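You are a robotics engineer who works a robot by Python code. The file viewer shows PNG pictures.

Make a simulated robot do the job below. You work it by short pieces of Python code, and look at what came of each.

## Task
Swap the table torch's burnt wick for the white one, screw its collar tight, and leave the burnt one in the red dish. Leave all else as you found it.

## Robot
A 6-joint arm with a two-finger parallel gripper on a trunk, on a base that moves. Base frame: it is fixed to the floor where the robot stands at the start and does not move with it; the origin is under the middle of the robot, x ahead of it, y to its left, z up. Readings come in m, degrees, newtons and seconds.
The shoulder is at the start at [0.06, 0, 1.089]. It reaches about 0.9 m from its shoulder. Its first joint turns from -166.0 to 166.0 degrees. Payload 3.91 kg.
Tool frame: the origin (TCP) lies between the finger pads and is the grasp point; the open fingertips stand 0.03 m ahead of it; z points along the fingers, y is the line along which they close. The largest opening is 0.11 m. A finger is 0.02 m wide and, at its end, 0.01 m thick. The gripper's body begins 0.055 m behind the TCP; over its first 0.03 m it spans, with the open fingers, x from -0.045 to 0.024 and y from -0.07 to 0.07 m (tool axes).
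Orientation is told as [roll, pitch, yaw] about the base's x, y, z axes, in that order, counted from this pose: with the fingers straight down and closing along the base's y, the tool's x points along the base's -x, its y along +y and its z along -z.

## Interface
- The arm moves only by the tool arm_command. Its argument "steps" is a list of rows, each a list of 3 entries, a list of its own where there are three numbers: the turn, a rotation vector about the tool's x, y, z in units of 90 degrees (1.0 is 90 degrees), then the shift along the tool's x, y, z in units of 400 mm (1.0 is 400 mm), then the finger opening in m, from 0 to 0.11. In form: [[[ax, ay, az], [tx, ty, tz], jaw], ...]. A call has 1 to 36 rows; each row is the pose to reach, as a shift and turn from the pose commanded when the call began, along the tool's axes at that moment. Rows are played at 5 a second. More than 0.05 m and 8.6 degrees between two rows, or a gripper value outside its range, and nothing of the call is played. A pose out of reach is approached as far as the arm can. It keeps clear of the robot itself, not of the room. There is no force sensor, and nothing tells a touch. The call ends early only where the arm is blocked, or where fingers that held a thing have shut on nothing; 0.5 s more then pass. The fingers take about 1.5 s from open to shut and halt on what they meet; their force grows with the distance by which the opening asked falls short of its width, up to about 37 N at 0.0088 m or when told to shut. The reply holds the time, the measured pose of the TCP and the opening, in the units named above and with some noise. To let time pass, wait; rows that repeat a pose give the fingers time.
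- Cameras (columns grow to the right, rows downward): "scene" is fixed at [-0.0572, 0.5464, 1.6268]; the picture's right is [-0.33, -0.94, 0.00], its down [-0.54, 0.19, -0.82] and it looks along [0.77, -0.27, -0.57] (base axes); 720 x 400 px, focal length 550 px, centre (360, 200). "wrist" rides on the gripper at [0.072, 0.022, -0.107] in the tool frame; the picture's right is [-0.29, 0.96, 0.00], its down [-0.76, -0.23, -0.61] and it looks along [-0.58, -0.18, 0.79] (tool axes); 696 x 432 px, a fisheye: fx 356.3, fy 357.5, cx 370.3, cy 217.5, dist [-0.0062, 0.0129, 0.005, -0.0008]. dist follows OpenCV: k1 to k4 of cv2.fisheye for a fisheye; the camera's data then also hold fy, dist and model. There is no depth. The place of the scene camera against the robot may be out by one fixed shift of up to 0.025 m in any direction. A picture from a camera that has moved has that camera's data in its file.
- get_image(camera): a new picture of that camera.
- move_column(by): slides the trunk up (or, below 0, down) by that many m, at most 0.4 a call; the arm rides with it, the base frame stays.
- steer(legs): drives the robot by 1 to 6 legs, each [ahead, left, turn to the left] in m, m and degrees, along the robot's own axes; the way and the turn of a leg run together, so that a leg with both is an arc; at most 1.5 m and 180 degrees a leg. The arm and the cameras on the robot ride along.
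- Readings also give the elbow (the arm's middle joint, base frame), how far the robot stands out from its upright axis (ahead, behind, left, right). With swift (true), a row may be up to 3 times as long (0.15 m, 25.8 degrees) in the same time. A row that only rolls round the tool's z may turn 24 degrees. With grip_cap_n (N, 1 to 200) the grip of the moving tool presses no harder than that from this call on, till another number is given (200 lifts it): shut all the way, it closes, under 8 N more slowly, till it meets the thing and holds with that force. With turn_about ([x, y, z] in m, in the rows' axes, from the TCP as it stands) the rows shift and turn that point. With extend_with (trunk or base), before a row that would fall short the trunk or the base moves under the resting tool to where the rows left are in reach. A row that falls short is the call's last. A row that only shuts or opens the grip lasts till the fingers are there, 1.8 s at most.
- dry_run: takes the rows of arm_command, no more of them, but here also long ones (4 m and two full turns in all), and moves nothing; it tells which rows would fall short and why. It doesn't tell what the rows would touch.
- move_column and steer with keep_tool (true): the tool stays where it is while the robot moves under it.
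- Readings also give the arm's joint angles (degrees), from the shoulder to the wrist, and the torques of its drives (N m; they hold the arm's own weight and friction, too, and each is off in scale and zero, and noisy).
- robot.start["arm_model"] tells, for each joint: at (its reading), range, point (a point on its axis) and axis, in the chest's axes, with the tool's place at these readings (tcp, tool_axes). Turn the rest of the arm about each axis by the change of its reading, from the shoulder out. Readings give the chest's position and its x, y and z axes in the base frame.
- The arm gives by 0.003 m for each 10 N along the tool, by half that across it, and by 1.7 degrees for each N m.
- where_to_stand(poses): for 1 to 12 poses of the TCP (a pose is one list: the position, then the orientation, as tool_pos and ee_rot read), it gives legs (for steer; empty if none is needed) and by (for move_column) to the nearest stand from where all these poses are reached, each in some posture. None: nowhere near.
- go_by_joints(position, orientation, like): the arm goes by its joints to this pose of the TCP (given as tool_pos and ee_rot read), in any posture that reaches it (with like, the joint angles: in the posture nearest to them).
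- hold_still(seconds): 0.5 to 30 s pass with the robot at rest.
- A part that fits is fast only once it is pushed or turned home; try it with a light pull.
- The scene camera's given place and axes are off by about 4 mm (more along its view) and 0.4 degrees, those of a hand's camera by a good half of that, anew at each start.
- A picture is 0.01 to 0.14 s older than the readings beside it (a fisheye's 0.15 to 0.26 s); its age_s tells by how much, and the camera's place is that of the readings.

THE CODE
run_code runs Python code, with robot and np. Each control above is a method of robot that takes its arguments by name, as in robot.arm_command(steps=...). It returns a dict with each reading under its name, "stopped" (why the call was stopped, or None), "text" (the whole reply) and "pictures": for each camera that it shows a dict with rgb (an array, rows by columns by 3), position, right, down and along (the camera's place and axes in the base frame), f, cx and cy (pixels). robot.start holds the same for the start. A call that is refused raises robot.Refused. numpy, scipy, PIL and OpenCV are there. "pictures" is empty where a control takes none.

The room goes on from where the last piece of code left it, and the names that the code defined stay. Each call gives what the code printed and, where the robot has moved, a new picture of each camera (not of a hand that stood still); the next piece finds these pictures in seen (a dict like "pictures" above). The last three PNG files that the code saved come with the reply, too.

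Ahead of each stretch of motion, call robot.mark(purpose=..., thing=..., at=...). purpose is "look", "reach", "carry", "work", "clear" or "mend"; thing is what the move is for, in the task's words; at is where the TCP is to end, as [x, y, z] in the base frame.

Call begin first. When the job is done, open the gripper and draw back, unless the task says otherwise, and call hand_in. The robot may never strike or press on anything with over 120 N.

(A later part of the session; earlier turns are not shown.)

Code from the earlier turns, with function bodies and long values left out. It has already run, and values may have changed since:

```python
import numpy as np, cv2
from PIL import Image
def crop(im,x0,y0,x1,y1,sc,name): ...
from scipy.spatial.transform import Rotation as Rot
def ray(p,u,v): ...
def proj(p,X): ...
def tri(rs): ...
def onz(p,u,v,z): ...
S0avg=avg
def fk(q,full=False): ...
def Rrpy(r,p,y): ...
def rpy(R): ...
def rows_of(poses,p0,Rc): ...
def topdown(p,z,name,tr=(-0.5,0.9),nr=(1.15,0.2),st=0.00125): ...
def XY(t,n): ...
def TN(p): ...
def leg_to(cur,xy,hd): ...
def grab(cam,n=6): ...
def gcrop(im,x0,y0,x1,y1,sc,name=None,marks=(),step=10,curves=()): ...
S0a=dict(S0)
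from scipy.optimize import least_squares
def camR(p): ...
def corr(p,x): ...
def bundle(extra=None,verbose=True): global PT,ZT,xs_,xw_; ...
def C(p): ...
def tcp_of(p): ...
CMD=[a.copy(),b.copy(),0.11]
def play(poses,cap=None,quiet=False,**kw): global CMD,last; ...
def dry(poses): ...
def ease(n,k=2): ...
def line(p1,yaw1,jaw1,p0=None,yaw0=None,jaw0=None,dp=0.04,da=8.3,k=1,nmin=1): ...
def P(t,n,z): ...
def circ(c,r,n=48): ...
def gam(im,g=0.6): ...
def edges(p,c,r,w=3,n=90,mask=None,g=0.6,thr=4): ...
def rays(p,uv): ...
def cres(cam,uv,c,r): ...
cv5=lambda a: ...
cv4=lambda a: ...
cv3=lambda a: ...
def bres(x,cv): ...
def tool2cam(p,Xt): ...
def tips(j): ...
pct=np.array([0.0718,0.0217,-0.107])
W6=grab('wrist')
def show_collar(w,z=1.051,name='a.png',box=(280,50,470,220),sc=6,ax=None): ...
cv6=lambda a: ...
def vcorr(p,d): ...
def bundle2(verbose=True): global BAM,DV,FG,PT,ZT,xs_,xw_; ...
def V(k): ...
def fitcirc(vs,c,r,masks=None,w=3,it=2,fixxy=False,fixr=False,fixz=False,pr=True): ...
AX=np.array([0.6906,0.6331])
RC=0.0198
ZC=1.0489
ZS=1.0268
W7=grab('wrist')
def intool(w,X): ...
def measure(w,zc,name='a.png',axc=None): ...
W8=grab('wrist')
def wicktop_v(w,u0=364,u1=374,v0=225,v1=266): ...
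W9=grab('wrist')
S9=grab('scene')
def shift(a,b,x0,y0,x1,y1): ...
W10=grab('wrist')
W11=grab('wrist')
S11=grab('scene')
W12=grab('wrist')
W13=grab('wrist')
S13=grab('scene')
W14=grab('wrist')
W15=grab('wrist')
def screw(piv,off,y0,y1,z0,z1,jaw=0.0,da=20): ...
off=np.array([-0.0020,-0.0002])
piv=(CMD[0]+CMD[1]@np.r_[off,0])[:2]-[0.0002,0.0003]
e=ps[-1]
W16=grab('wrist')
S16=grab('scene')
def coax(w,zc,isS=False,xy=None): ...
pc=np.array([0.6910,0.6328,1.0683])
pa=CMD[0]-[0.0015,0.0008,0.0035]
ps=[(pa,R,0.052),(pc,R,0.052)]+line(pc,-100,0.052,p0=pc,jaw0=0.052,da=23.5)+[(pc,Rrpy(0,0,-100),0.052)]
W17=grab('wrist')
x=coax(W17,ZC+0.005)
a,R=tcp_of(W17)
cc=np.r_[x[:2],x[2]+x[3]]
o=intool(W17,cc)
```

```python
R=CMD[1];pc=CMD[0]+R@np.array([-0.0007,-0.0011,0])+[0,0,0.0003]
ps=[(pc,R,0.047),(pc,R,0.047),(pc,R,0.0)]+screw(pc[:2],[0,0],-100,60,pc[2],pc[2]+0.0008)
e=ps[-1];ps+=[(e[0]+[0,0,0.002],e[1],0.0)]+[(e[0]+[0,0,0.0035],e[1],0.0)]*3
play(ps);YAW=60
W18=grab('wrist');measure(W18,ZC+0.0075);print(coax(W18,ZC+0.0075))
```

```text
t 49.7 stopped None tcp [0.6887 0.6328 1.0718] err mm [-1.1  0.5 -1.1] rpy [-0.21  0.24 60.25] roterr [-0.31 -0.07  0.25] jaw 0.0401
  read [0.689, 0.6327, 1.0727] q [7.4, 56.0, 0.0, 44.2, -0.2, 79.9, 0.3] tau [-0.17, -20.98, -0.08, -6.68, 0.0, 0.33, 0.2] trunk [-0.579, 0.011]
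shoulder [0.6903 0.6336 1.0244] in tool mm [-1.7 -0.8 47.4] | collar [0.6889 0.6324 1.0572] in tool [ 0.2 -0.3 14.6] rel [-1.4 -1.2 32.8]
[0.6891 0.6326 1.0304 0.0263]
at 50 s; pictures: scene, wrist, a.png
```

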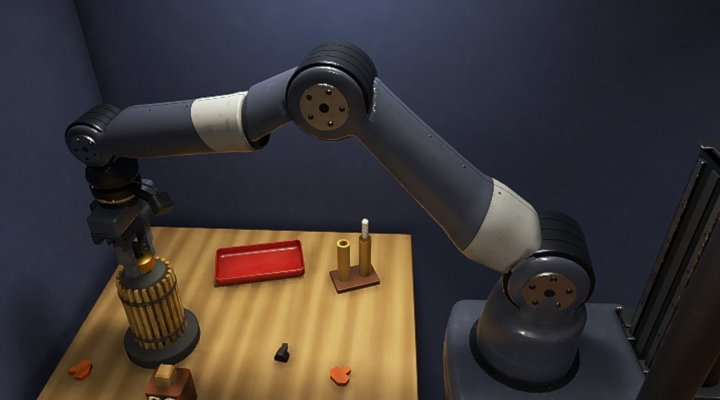

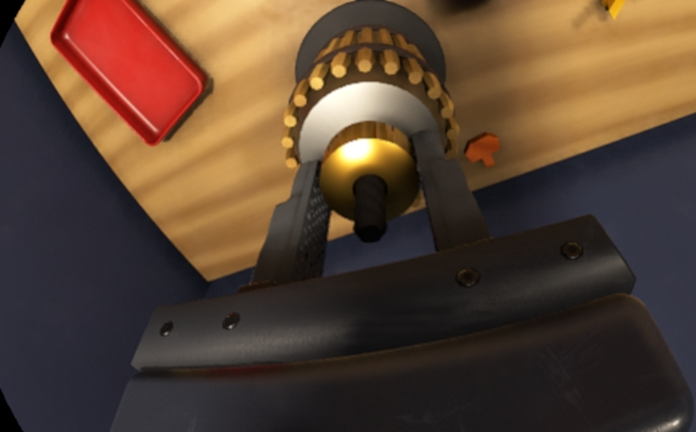

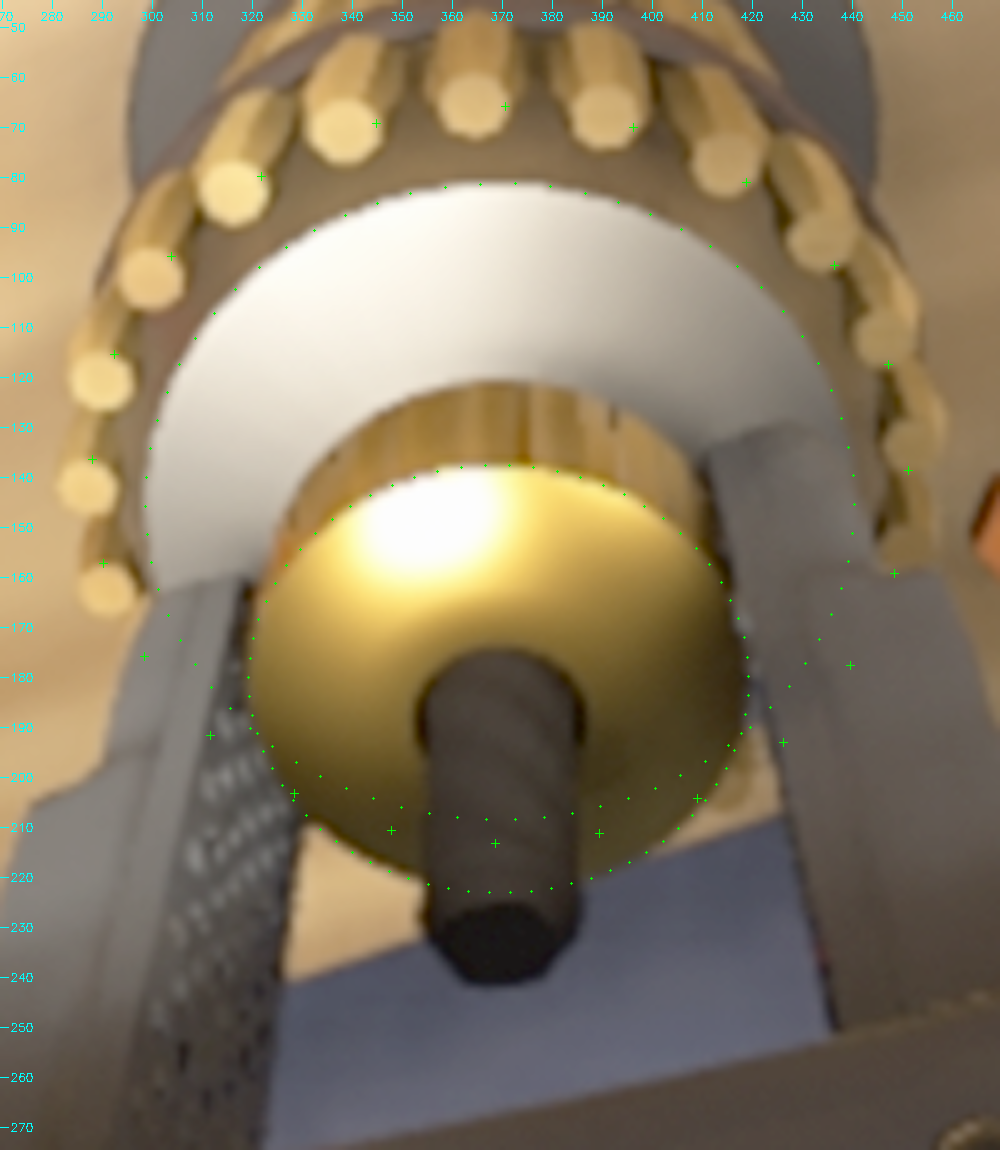

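```python
PARK=P(0.475,0.665,0.889)
robot.mark(purpose="carry",thing="collar",at=PARK.tolist())
PC_OFF=CMD[0].copy()
r=play(line(CMD[0]+[0,0,0.006],60,0.0,dp=0.003))
if r['joint torques'][1]>-23:
    ps=line(CMD[0]+[0,0,0.056],60,0.0,dp=0.012);play(ps+[ps[-1]])
W19=grab('wrist');S19=grab('scene')
gcrop(gam(W19['rgb']),280,20,460,240,5,'a.png');gcrop(gam(S19['rgb']),105,205,185,300,10,'b.png');
```

```text
t 50.9 stopped None tcp [0.6889 0.6313 1.0797] err mm [-0.9 -1.   0.8] rpy [-0.24  0.15 60.09] roterr [-0.25 -0.14  0.09] jaw 0.0401
  read [0.6884, 0.6331, 1.0797] q [7.3, 55.7, 0.0, 43.6, -0.3, 80.8, 0.5] tau [0.0, -20.58, -0.05, -6.55, 0.0, -0.07, 0.15] trunk [-0.579, 0.011]
t 52.4 stopped None tcp [0.689  0.6307 1.1366] err mm [-0.8 -1.6  1.7] rpy [-0.31  0.16 60.16] roterr [-0.29 -0.19  0.16] jaw 0.0401
  read [0.689, 0.6326, 1.1349] q [7.4, 53.6, 0.0, 37.8, -0.3, 88.8, 0.4] tau [-0.05, -19.41, -0.07, -7.19, -0.02, 0.01, 0.12] trunk [-0.579, 0.011]
at 52 s; pictures: scene, wrist, a.png, b.png
```

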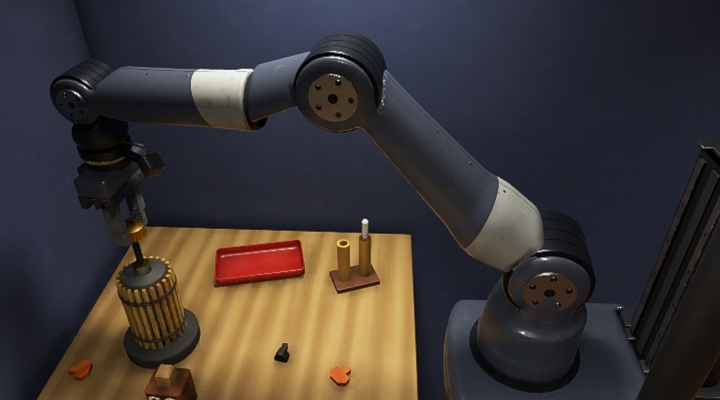

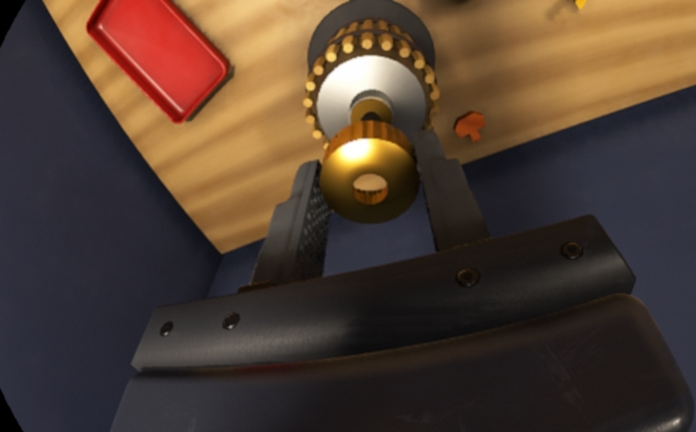

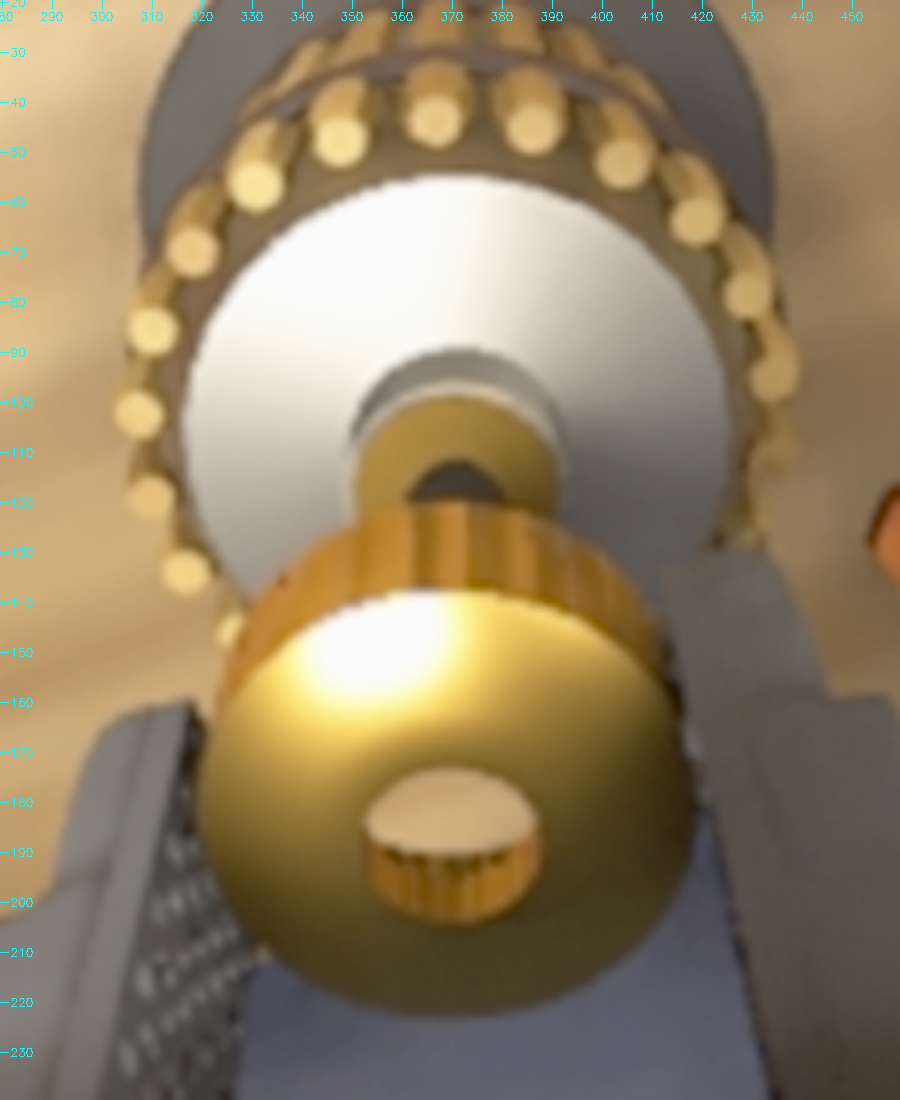

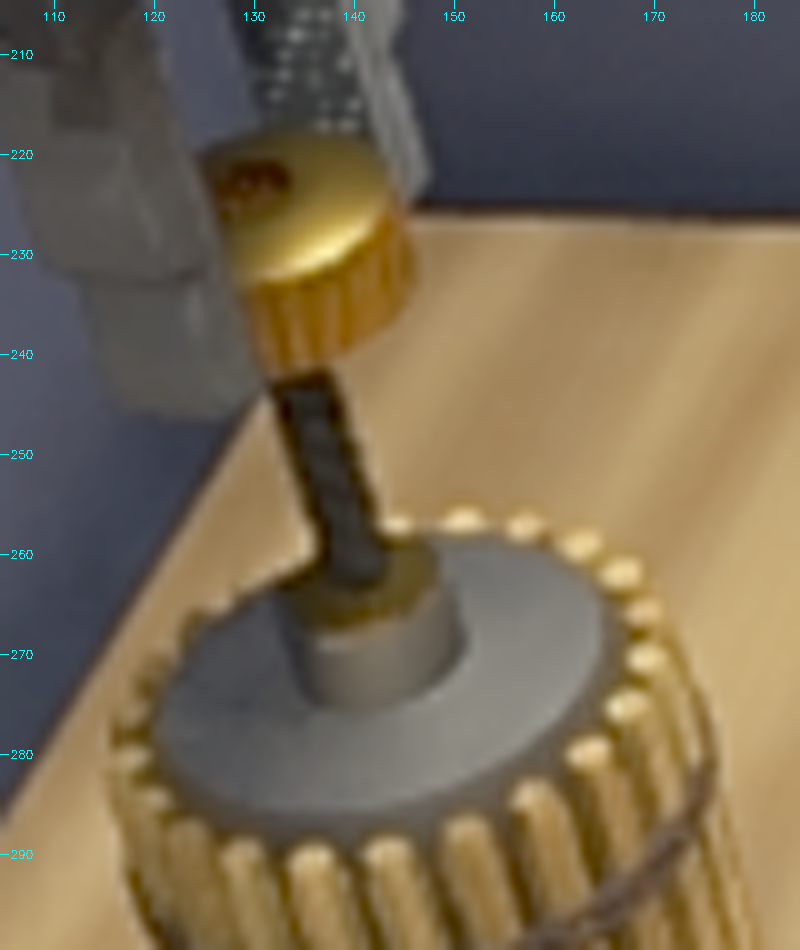

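```python
from scipy.spatial.transform import Slerp
from scipy.interpolate import BSpline
def curve(ctrl,Rfun,jfun,dp=0.04,da=8.0,k=2,deg=2,hold=0):
    ctrl=np.array(ctrl,float);n=len(ctrl);deg=min(deg,n-1)
    kn=np.r_[[0]*deg,np.linspace(0,1,n-deg+1),[1]*deg];sp=BSpline(kn,ctrl,deg)
    u=np.linspace(0,1,600);X=sp(u);L=np.r_[0,np.cumsum(np.linalg.norm(np.diff(X,axis=0),axis=1))];sL=L/L[-1]
    Rs=Rot.from_matrix([Rfun(a) for a in sL]);dA=np.degrees((Rs[1:]*Rs[:-1].inv()).magnitude())
    c=np.r_[0,np.cumsum(((np.diff(L)/dp)**4+(dA/da)**4)**.25)];m=1
    while np.max(np.diff(np.r_[0,ease(m,k)]))*c[-1]>1: m+=1
    out=[]
    for e in ease(m,k):
        ui=np.interp(e*c[-1],c,u);si=float(np.interp(ui,u,sL));out.append((sp(ui),Rfun(si),jfun(si)))
    return out+[out[-1]]*hold
def ramp(s,a,b): return float(np.clip((s-a)/(b-a),0,1))
def slerpf(Ra,Rb,a=0,b=1):
    sl=Slerp([0,1],Rot.from_matrix([Ra,Rb]));return lambda s:sl(ramp(s,a,b)).as_matrix()
CH=np.array([0.3655,0.0445,1.139]);CHR=Rot.from_euler('z',67.9,degrees=True).as_matrix()
def ik(p,R,q0):
    def f(q):
        a,b=fk(np.r_[q[:2],0,q[2:]]);return np.r_[(CHR@a+CH-p)*5,Rot.from_matrix(CHR@b@R.T).as_rotvec()]
    r=least_squares(f,np.r_[q0[:2],q0[3:]]);return np.r_[r.x[:2],0,r.x[2:]],r.cost
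def joints(ps,q=None,every=2):
    q=np.array(last['joint angles']) if q is None else q
    for i,(p,R,j) in enumerate(ps):
        q,c=ik(p,R,q)
        if i%every==0 or i==len(ps)-1: print(i,TN(p).round(3),q.round(0),'%.0e'%c)
    return q
print('black',TN(onz(C(V('W3')),329,40,0.875)),TN(onz(C(V('W3')),353,37,0.875)))
gcrop(W15['rgb'],100,135,280,260,6,'a.png');gcrop(S0avg,205,230,315,295,9,'b.png')
PARK=P(0.475,0.675,0.8904)
ps=curve([CMD[0],P(0.44,0.74,1.135),P(0.475,0.675,1.08),PARK+[0,0,0.02]],slerpf(CMD[1],Rrpy(0,0,95),0,0.9),lambda s:0.0,hold=1)
q=joints(ps);print(dry(ps))
```

```text
black [0.3895 0.6268 0.875 ] [0.3601 0.6322 0.875 ]
0 [0.402 0.836 1.135] [ 8. 52.  0. 41. -0. 87. -1.] 3e-24
2 [0.425 0.78  1.131] [ 11.  43.   0.  58.  -0.  80. -11.] 2e-18
4 [0.453 0.717 1.114] [ 16.  35.   0.  73.  -0.  72. -23.] 3e-20
6 [0.47  0.685 1.055] [ 19.  36.   0.  83.  -0.  61. -34.] 7e-21
8 [0.474 0.677 0.983] [ 19.  43.   0.  87.  -0.  50. -43.] 9e-22
10 [0.475 0.675 0.923] [ 20.  50.   0.  88.  -0.  42. -47.] 2e-25
12 [0.475 0.675 0.91 ] [ 20.  51.   0.  88.  -0.  41. -47.] 7e-15
every row is in reach
at 52 s; pictures: scene, wrist, a.png, b.png
```

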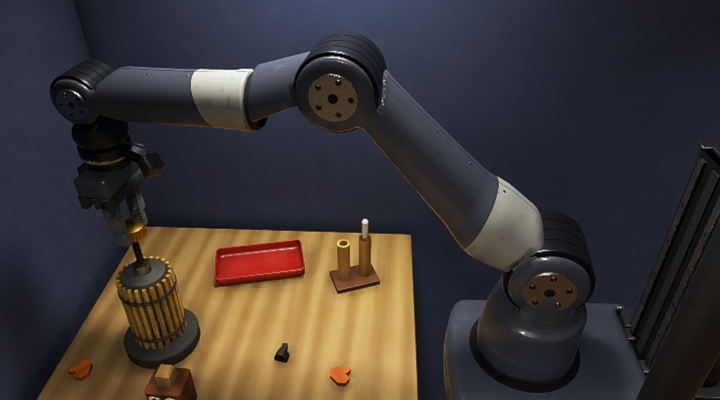

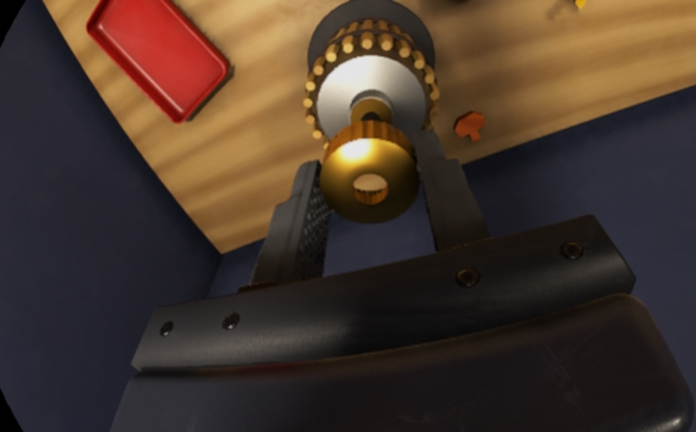

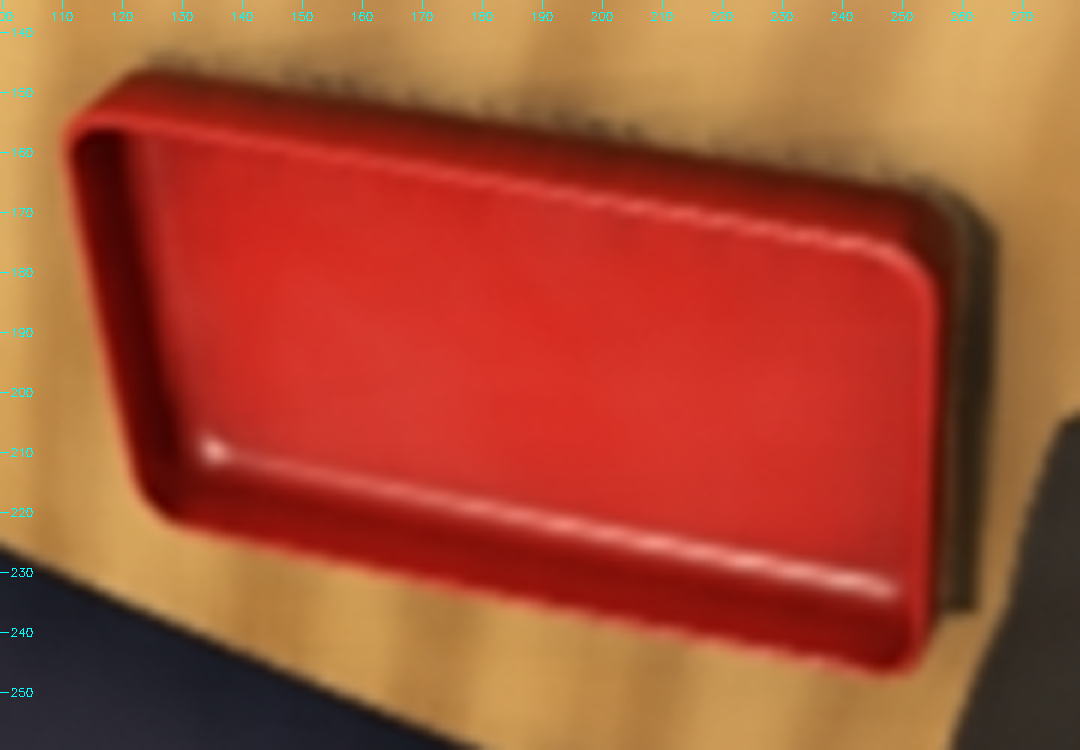

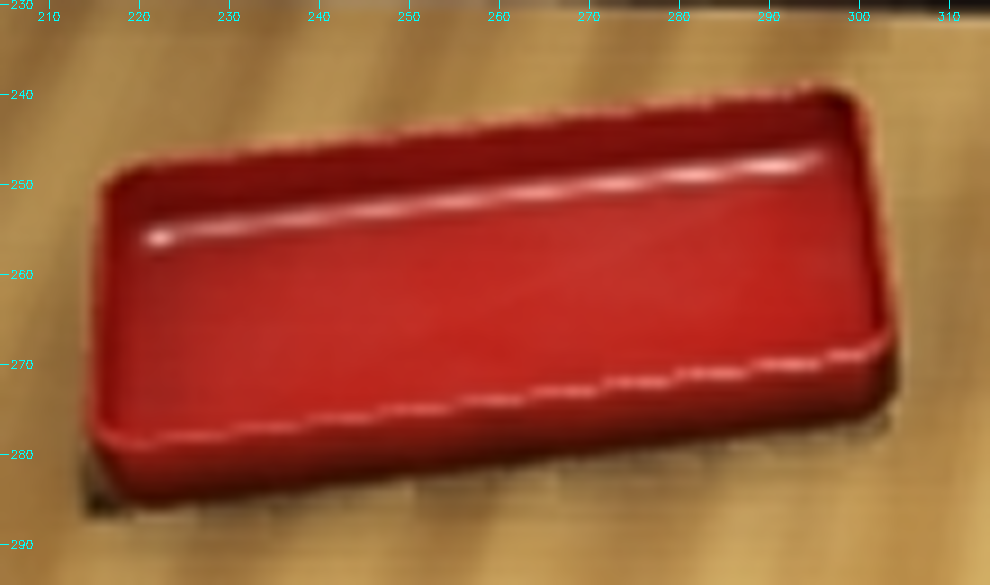

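```python
DC=[tri([ray(C(W15),*a),ray(C(S0a),*b)]) for a,b in zip([(110,153.5),(256,176.5),(253,248),(123.5,220.5)],[(303.5,268.5),(214.5,279.5),(216.5,248),(299.5,239)])]
for d in DC: print(d,TN(d[0]))
robot.mark(purpose="carry",thing="collar",at=PARK.tolist())
R=Rrpy(0,0,95)
ps=curve([CMD[0],P(0.44,0.74,1.135),P(0.475,0.675,1.08),PARK+[0,0,0.012]],slerpf(CMD[1],R,0,0.9),lambda s:0.0)
ps+=[(PARK+[0,0,dz],R,0.0) for dz in (0.005,0.0015,-0.0005,-0.0005)]
play(ps);YAW=95
W20=grab('wrist');S20=grab('scene')
gcrop(gam(S20['rgb'],.8),230,280,320,350,10,'a.png',curves=[proj(C(S20),circ([*PARK[:2],ZT],RC))]);gcrop(W20['rgb'],280,80,460,240,5,'b.png');
```

```text
(array([0.7676, 0.3523, 0.8801]), [0.0002, 0.0002]) [0.5761 0.6176 0.8801]
(array([0.7944, 0.5263, 0.8817]), [0.0012, 0.0012]) [0.5348 0.7887 0.8817]
(array([0.8922, 0.5089, 0.8801]), [0.0014, 0.0014]) [0.6319 0.8098 0.8801]
(array([0.8615, 0.3358, 0.8804]), [0.0005, 0.0005]) [0.6693 0.638  0.8804]
t 55.7 stopped None tcp [0.6957 0.4436 0.8902] err mm [-0.1 -0.3  0.3] rpy [ 0.14  0.2  94.91] roterr [-0.21  0.12 -0.09] jaw 0.0401
  read [0.6957, 0.4451, 0.891] q [19.8, 53.8, 0.0, 87.9, -0.1, 38.5, -46.7] tau [-0.13, -15.73, -0.05, -3.51, 0.03, 0.08, 0.08] trunk [-0.579, 0.011]
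at 56 s; pictures: scene, wrist, a.png, b.png
```

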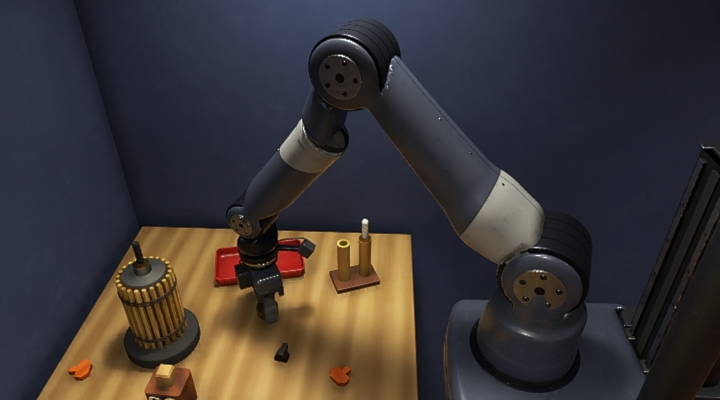

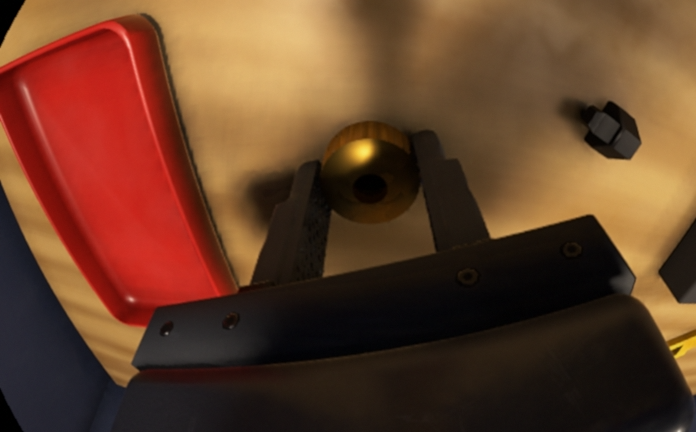

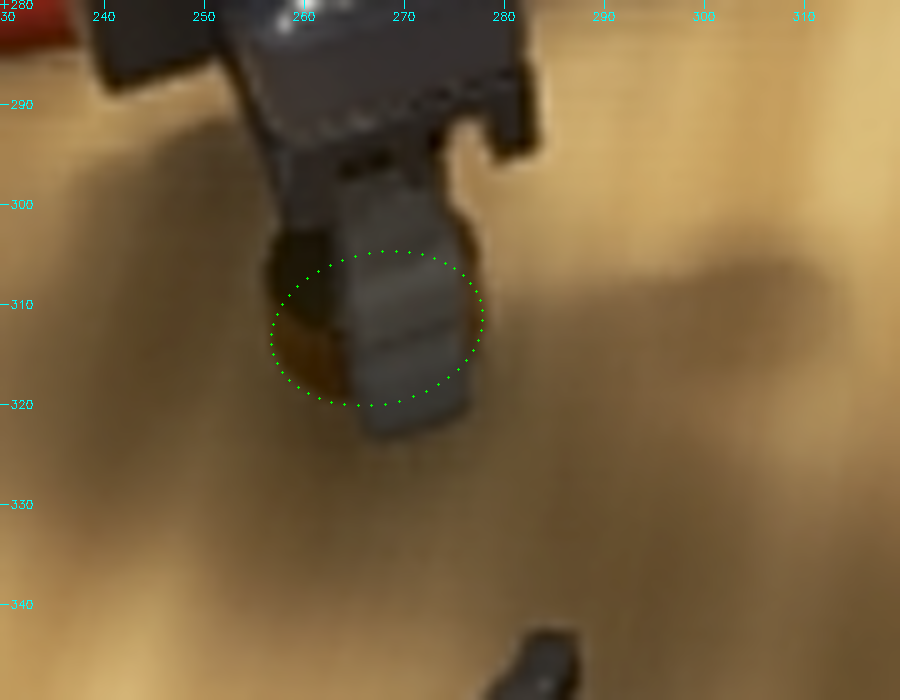

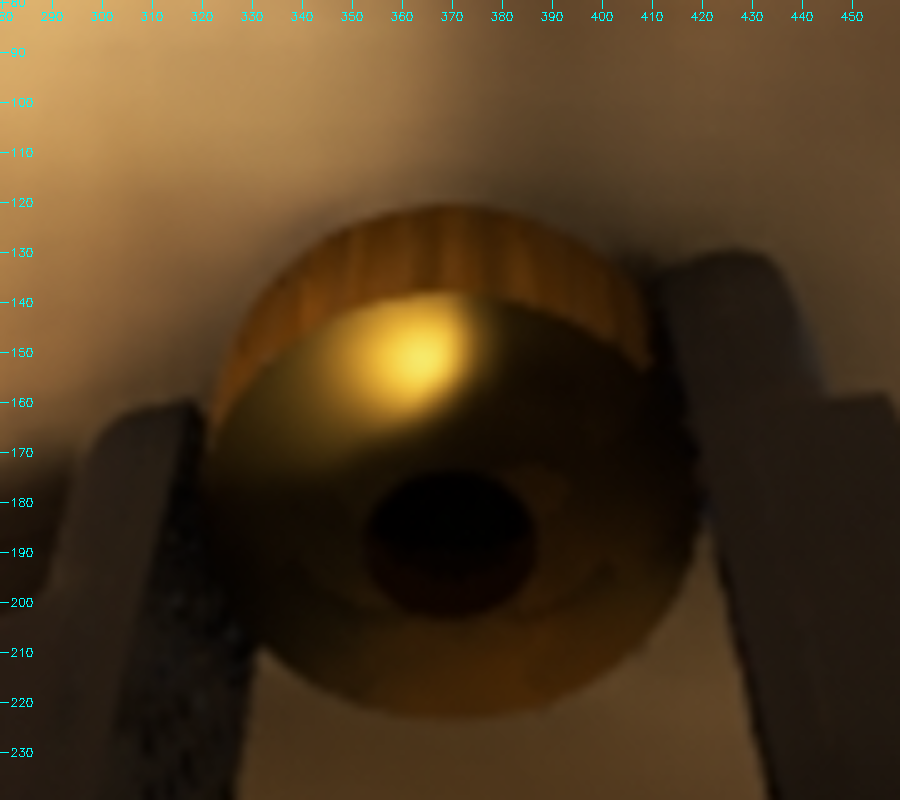

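```python
s19,_=fitcirc([W19],[0.6897,0.6318,ZS],0.034,masks=[lambda cs,u:u[1]<125],w=5,it=4,fixr=True)
s19z,_=fitcirc([W19],[0.6897,0.6318,ZS],0.034,masks=[lambda cs,u:u[1]<125],w=5,it=4,fixr=True,fixz=True)
sS,_=fitcirc([S20],[0.6897,0.6318,ZS],0.034,masks=[lambda cs,u:cs>-0.5],w=2,it=3,fixr=True,fixz=True)
sS0,_=fitcirc([S0a],[0.6897,0.6318,ZS],0.034,masks=[lambda cs,u:cs>-0.5],w=2,it=3,fixr=True,fixz=True)
wa,_=fitcirc([W19],[*s19z[:2],1.046],0.0118,masks=[lambda cs,u:u[1]<119],w=1.5,it=2,fixxy=True)
gcrop(gam(W19['rgb']),330,70,410,130,10,'a.png',curves=[proj(C(W19),circ(wa[:3],wa[3])),proj(C(W19),circ([*wa[:2],1.031],0.0135))]);
gcrop(gam(S20['rgb']),115,235,170,295,14,'b.png',curves=[proj(C(S20),circ([*sS[:2],z],r)) for z,r in ((wa[2],wa[3]),(1.031,0.0135),(1.0856,0.005))]);
def Rtilt(al,yaw): return Rrpy(0,-al,yaw)
Rg=Rtilt(75,100);print(Rg)
G=np.array([0.6898,0.6318,1.069]);TG=G-Rg[:,2]*0.021;PRE=TG-Rg[:,2]*0.04
p_=CMD[0]-[0,0,0.0008]
ps=curve([p_,p_+[0,0,0.10],P(0.47,0.71,1.08),PRE],slerpf(CMD[1],Rg,0.2,1.0),lambda s:0.056-0.016*ramp(s,0.3,0.9),hold=1)
q=joints(ps);print(dry(ps))
for p,R,j in ps[::2]: print('cam',TN(p+R@pct).round(3))
```

```text
circle [0.6901 0.6318 1.0308 0.034 ] n 55 med 0.12
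circle [0.6906 0.6322 1.0268 0.034 ] n 55 med 0.31
circle [0.6895 0.6313 1.0268 0.034 ] n 55 med 0.18
circle [0.6906 0.6328 1.0268 0.034 ] n 50 med 0.15
circle [0.6906 0.6322 1.0457 0.0119] n 47 med 0.1
[[ 0.0449 -0.9848 -0.1677]
 [-0.2549 -0.1736  0.9513]
 [-0.9659  0.     -0.2588]]
0 [0.475 0.675 0.901] [ 20.  53.   0.  88.  -0.  40. -47.] 2e-15
2 [0.475 0.677 0.955] [ 21.  45.   0.  89.   4.  43. -51.] 3e-23
4 [0.474 0.683 0.997] [ 26.  39.   0.  94.  23.  39. -71.] 3e-17
6 [0.472 0.694 1.038] [ 30.  35.   0.  97.  45.  41. -92.] 9e-18
8 [0.463 0.722 1.067] [  32.   35.    0.   96.   65.   45. -109.] 3e-18
10 [0.447 0.759 1.08 ] [  31.   40.    0.   95.   85.   51. -125.] 1e-17
12 [0.432 0.79  1.084] [  29.   46.    0.   92.   99.   58. -136.] 2e-20
14 [0.429 0.797 1.085] [  29.   47.    0.   92.  102.   60. -138.] 2e-25
every row is in reach
cam [0.489 0.601 1.008]
cam [0.492 0.598 1.057]
cam [0.504 0.584 1.077]
cam [0.512 0.581 1.09 ]
cam [0.509 0.601 1.089]
cam [0.495 0.638 1.07 ]
cam [0.48  0.674 1.048]
cam [0.476 0.682 1.043]
at 56 s; pictures: scene, wrist, a.png, b.png
```

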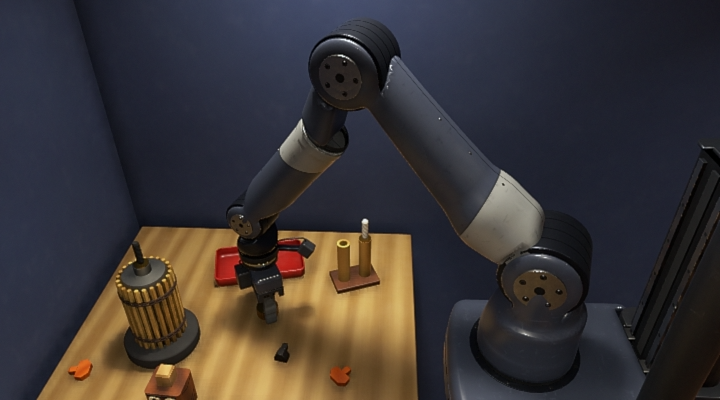

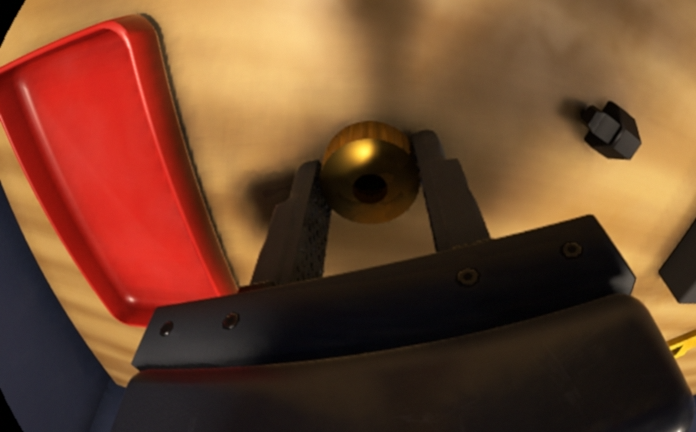

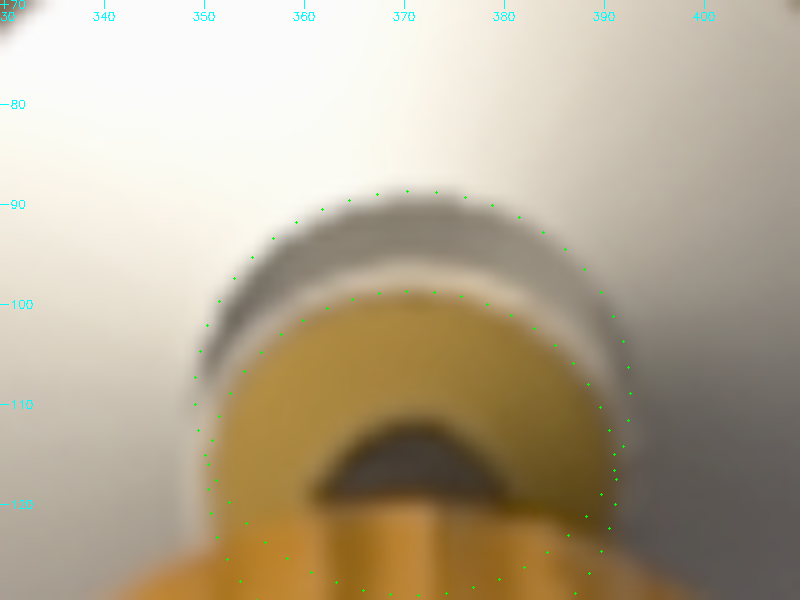

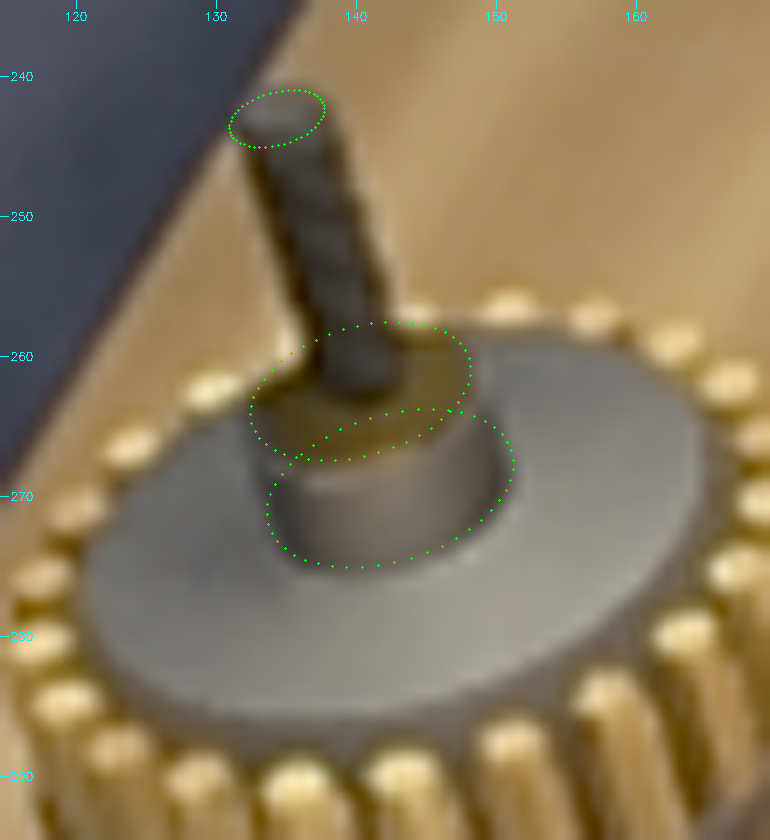

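```python
robot.mark(purpose="clear",thing="collar",at=p_.tolist())
play([(p_,CMD[1],0.0),(p_,CMD[1],0.056)])
W21=grab('wrist')
robot.mark(purpose="reach",thing="burnt wick",at=TG.tolist())
play(ps)
W22=grab('wrist');S22=grab('scene')
def wickmodel(xy,zs=(1.0457,1.0856)): return [circ([*xy,z],0.0052,16) for z in zs]+[circ([*xy,zs[0]],0.012,30)]
gcrop(gam(W22['rgb']),280,50,460,240,5,'a.png',curves=[proj(C(W22),c) for c in wickmodel(G[:2])]);
```

```text
t 56.4 stopped None tcp [0.6964 0.4431 0.8903] err mm [ 0.5 -0.8  1.2] rpy [ 0.03  0.01 94.93] roterr [-0.01  0.03 -0.07] jaw 0.0559
  read [0.6959, 0.4447, 0.8905] q [19.8, 53.8, 0.0, 88.0, 0.0, 38.2, -46.8] tau [-0.32, -15.45, -0.11, -2.78, 0.29, 0.1, 0.02] trunk [-0.579, 0.011]
t 59.7 stopped None tcp [0.6989 0.5729 1.0855] err mm [-1.1 -0.8  0.7] rpy [  0.28 -74.88  99.61] roterr [-0.13  0.05 -0.12] jaw 0.0388
  read [0.6986, 0.5747, 1.0848] q [29.1, 46.5, 0.0, 92.2, 101.9, 59.7, -138.0] tau [-0.52, -16.32, -0.12, -4.44, 0.92, 0.5, 0.18] trunk [-0.579, 0.011]
at 60 s; pictures: scene, wrist, a.png
```

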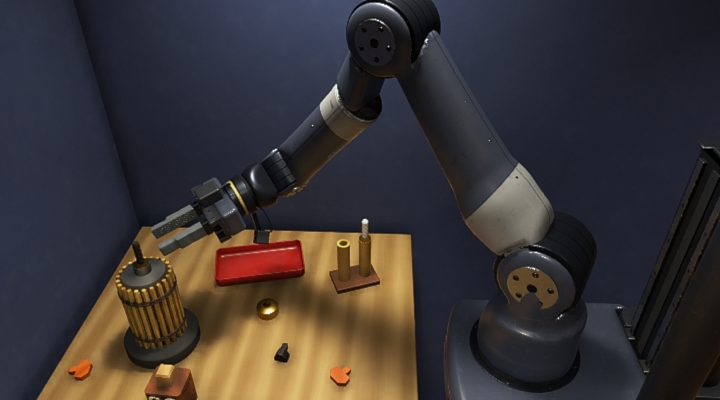

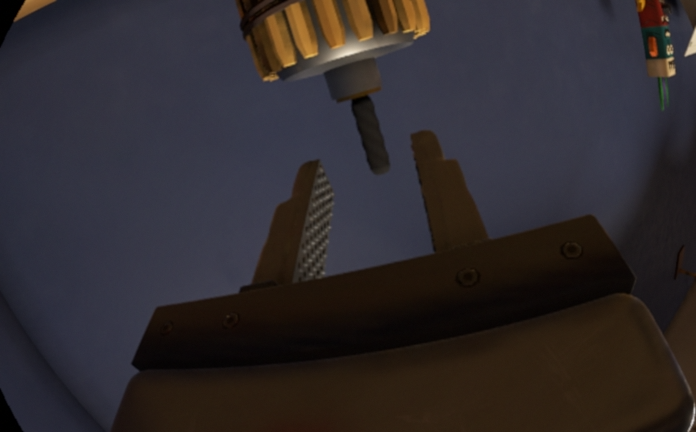

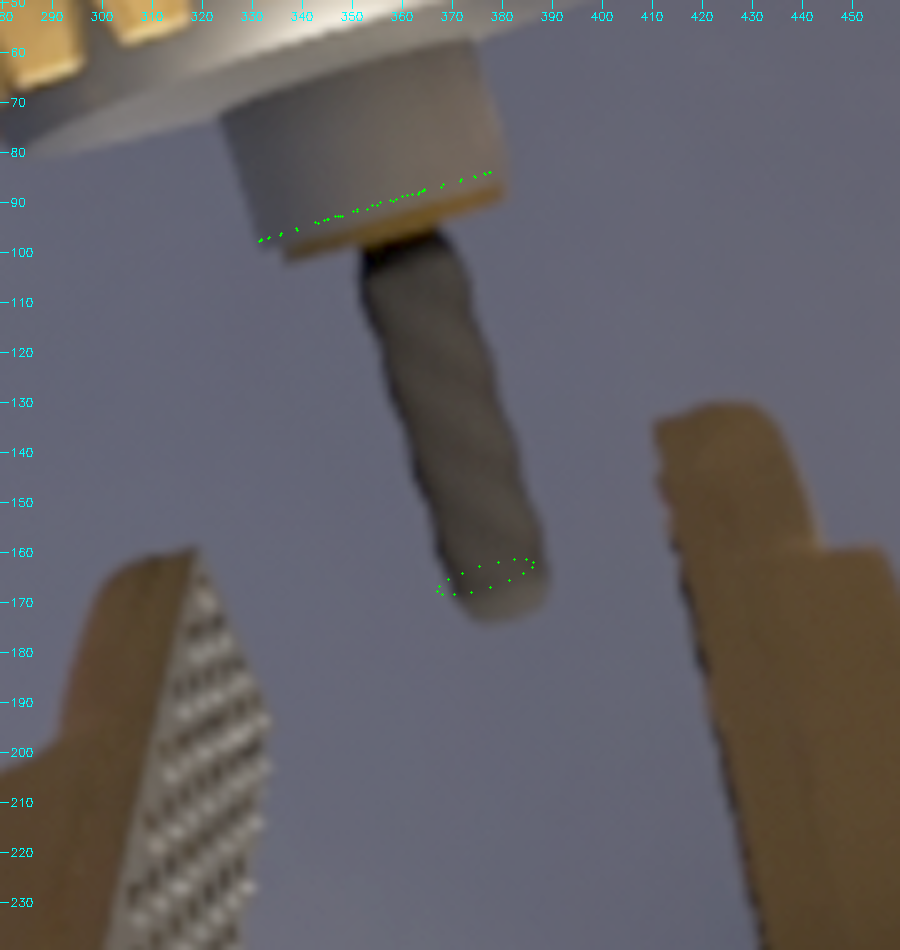

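```python
TG2=TG+[0,0,0.002]
robot.mark(purpose="reach",thing="burnt wick",at=TG2.tolist())
ps=curve([CMD[0],TG2],lambda s:Rg,lambda s:0.04-0.016*s,dp=0.015,k=1,hold=1)+[(TG2,Rg,0.0)]
play(ps,cap=22)
W23=grab('wrist');S23=grab('scene')
gcrop(gam(W23['rgb']),280,50,460,240,5,'a.png',curves=[proj(C(W23),c) for c in wickmodel(G[:2])]);
gcrop(gam(S23['rgb']),110,222,190,300,11,'b.png');
```

```text
t 61.9 stopped None tcp [0.6926 0.6097 1.0777] err mm [-0.7 -2.1  1.2] rpy [  0.38 -74.93  99.66] roterr [-0.08  0.09  0.03] jaw 0.0105
  read [0.6918, 0.6131, 1.0762] q [25.0, 49.4, 0.0, 87.9, 104.5, 56.8, -137.1] tau [0.15, -15.56, 0.01, -4.51, 0.81, 0.42, 0.12] trunk [-0.579, 0.011]
at 62 s; pictures: scene, wrist, a.png, b.png
```

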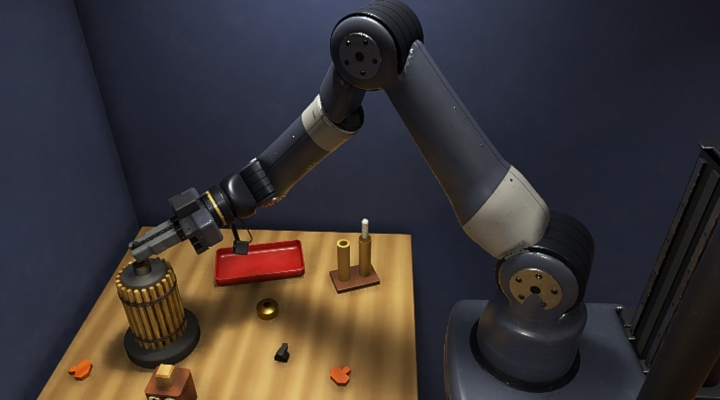

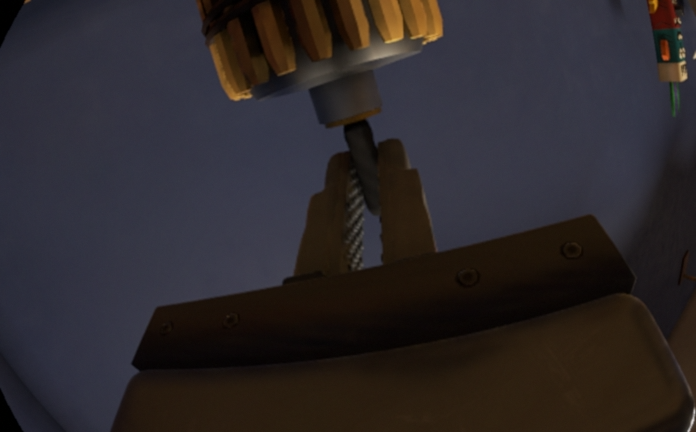

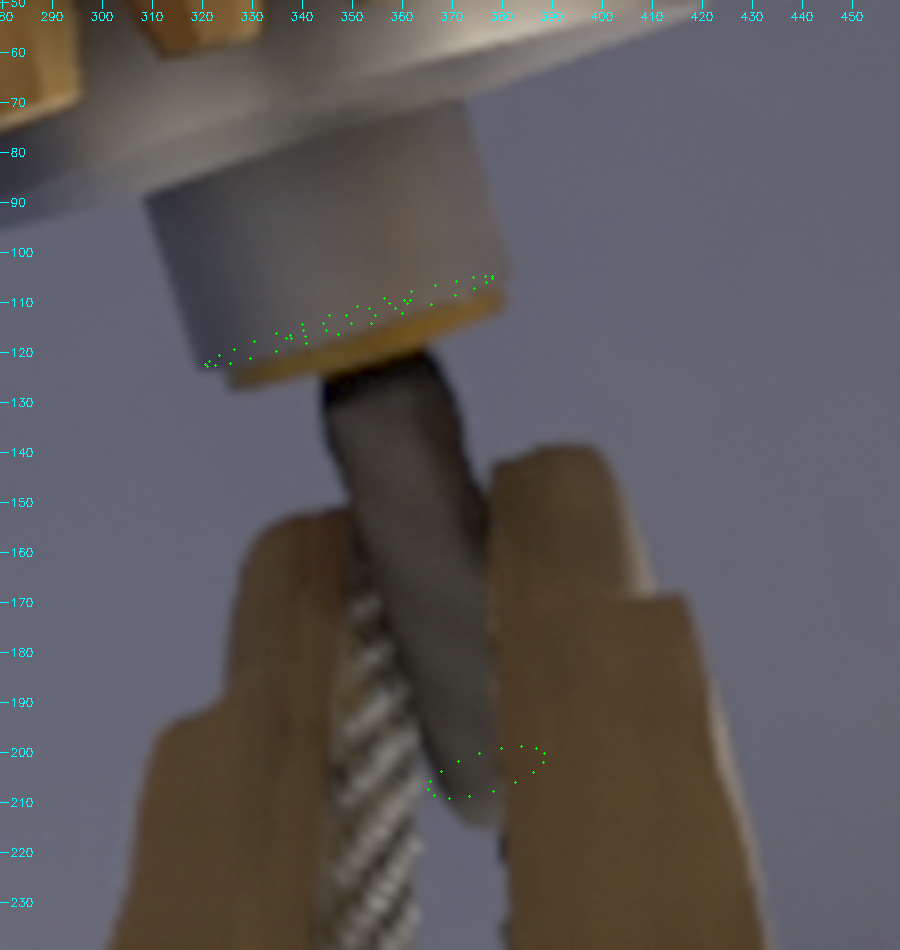

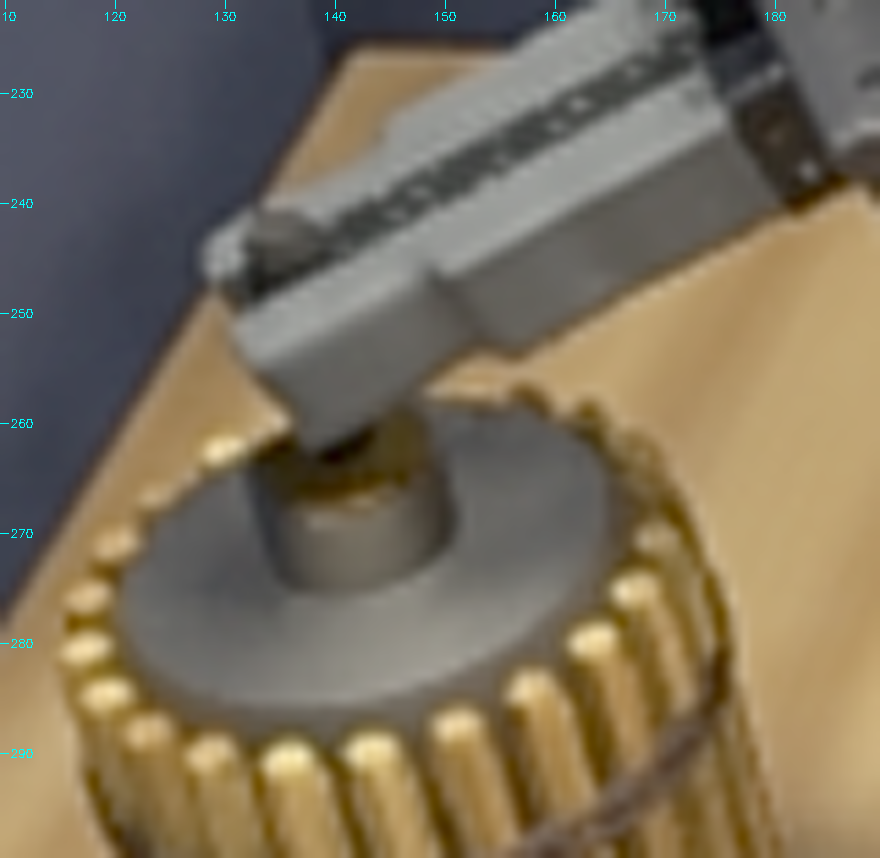

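```python
DCEN=np.mean([d[0] for d in DC],0)
robot.mark(purpose="carry",thing="burnt wick",at=[DCEN[0]+0.007,DCEN[1]+0.04,0.897])
ps=curve([CMD[0],CMD[0]+[0,0,0.105]],lambda s:Rg,lambda s:0.0,dp=0.014,k=3,hold=1)
play(ps)
W24=grab('wrist');S24=grab('scene')
gcrop(gam(W24['rgb']),220,0,460,240,4,'a.png');
gcrop(gam(S24['rgb']),95,175,195,300,8,'b.png');
```

```text
t 64.3 stopped None tcp [0.6929 0.6109 1.1833] err mm [-0.4 -0.9  1.9] rpy [  0.45 -74.85  99.54] roterr [-0.17  0.09 -0.02] jaw 0.0105
  read [0.6932, 0.6117, 1.1821] q [25.0, 37.6, 0.0, 85.6, 94.9, 54.4, -120.2] tau [-0.5, -15.21, -0.15, -6.03, 1.07, 0.36, 0.14] trunk [-0.579, 0.011]
at 64 s; pictures: scene, wrist, a.png, b.png
```

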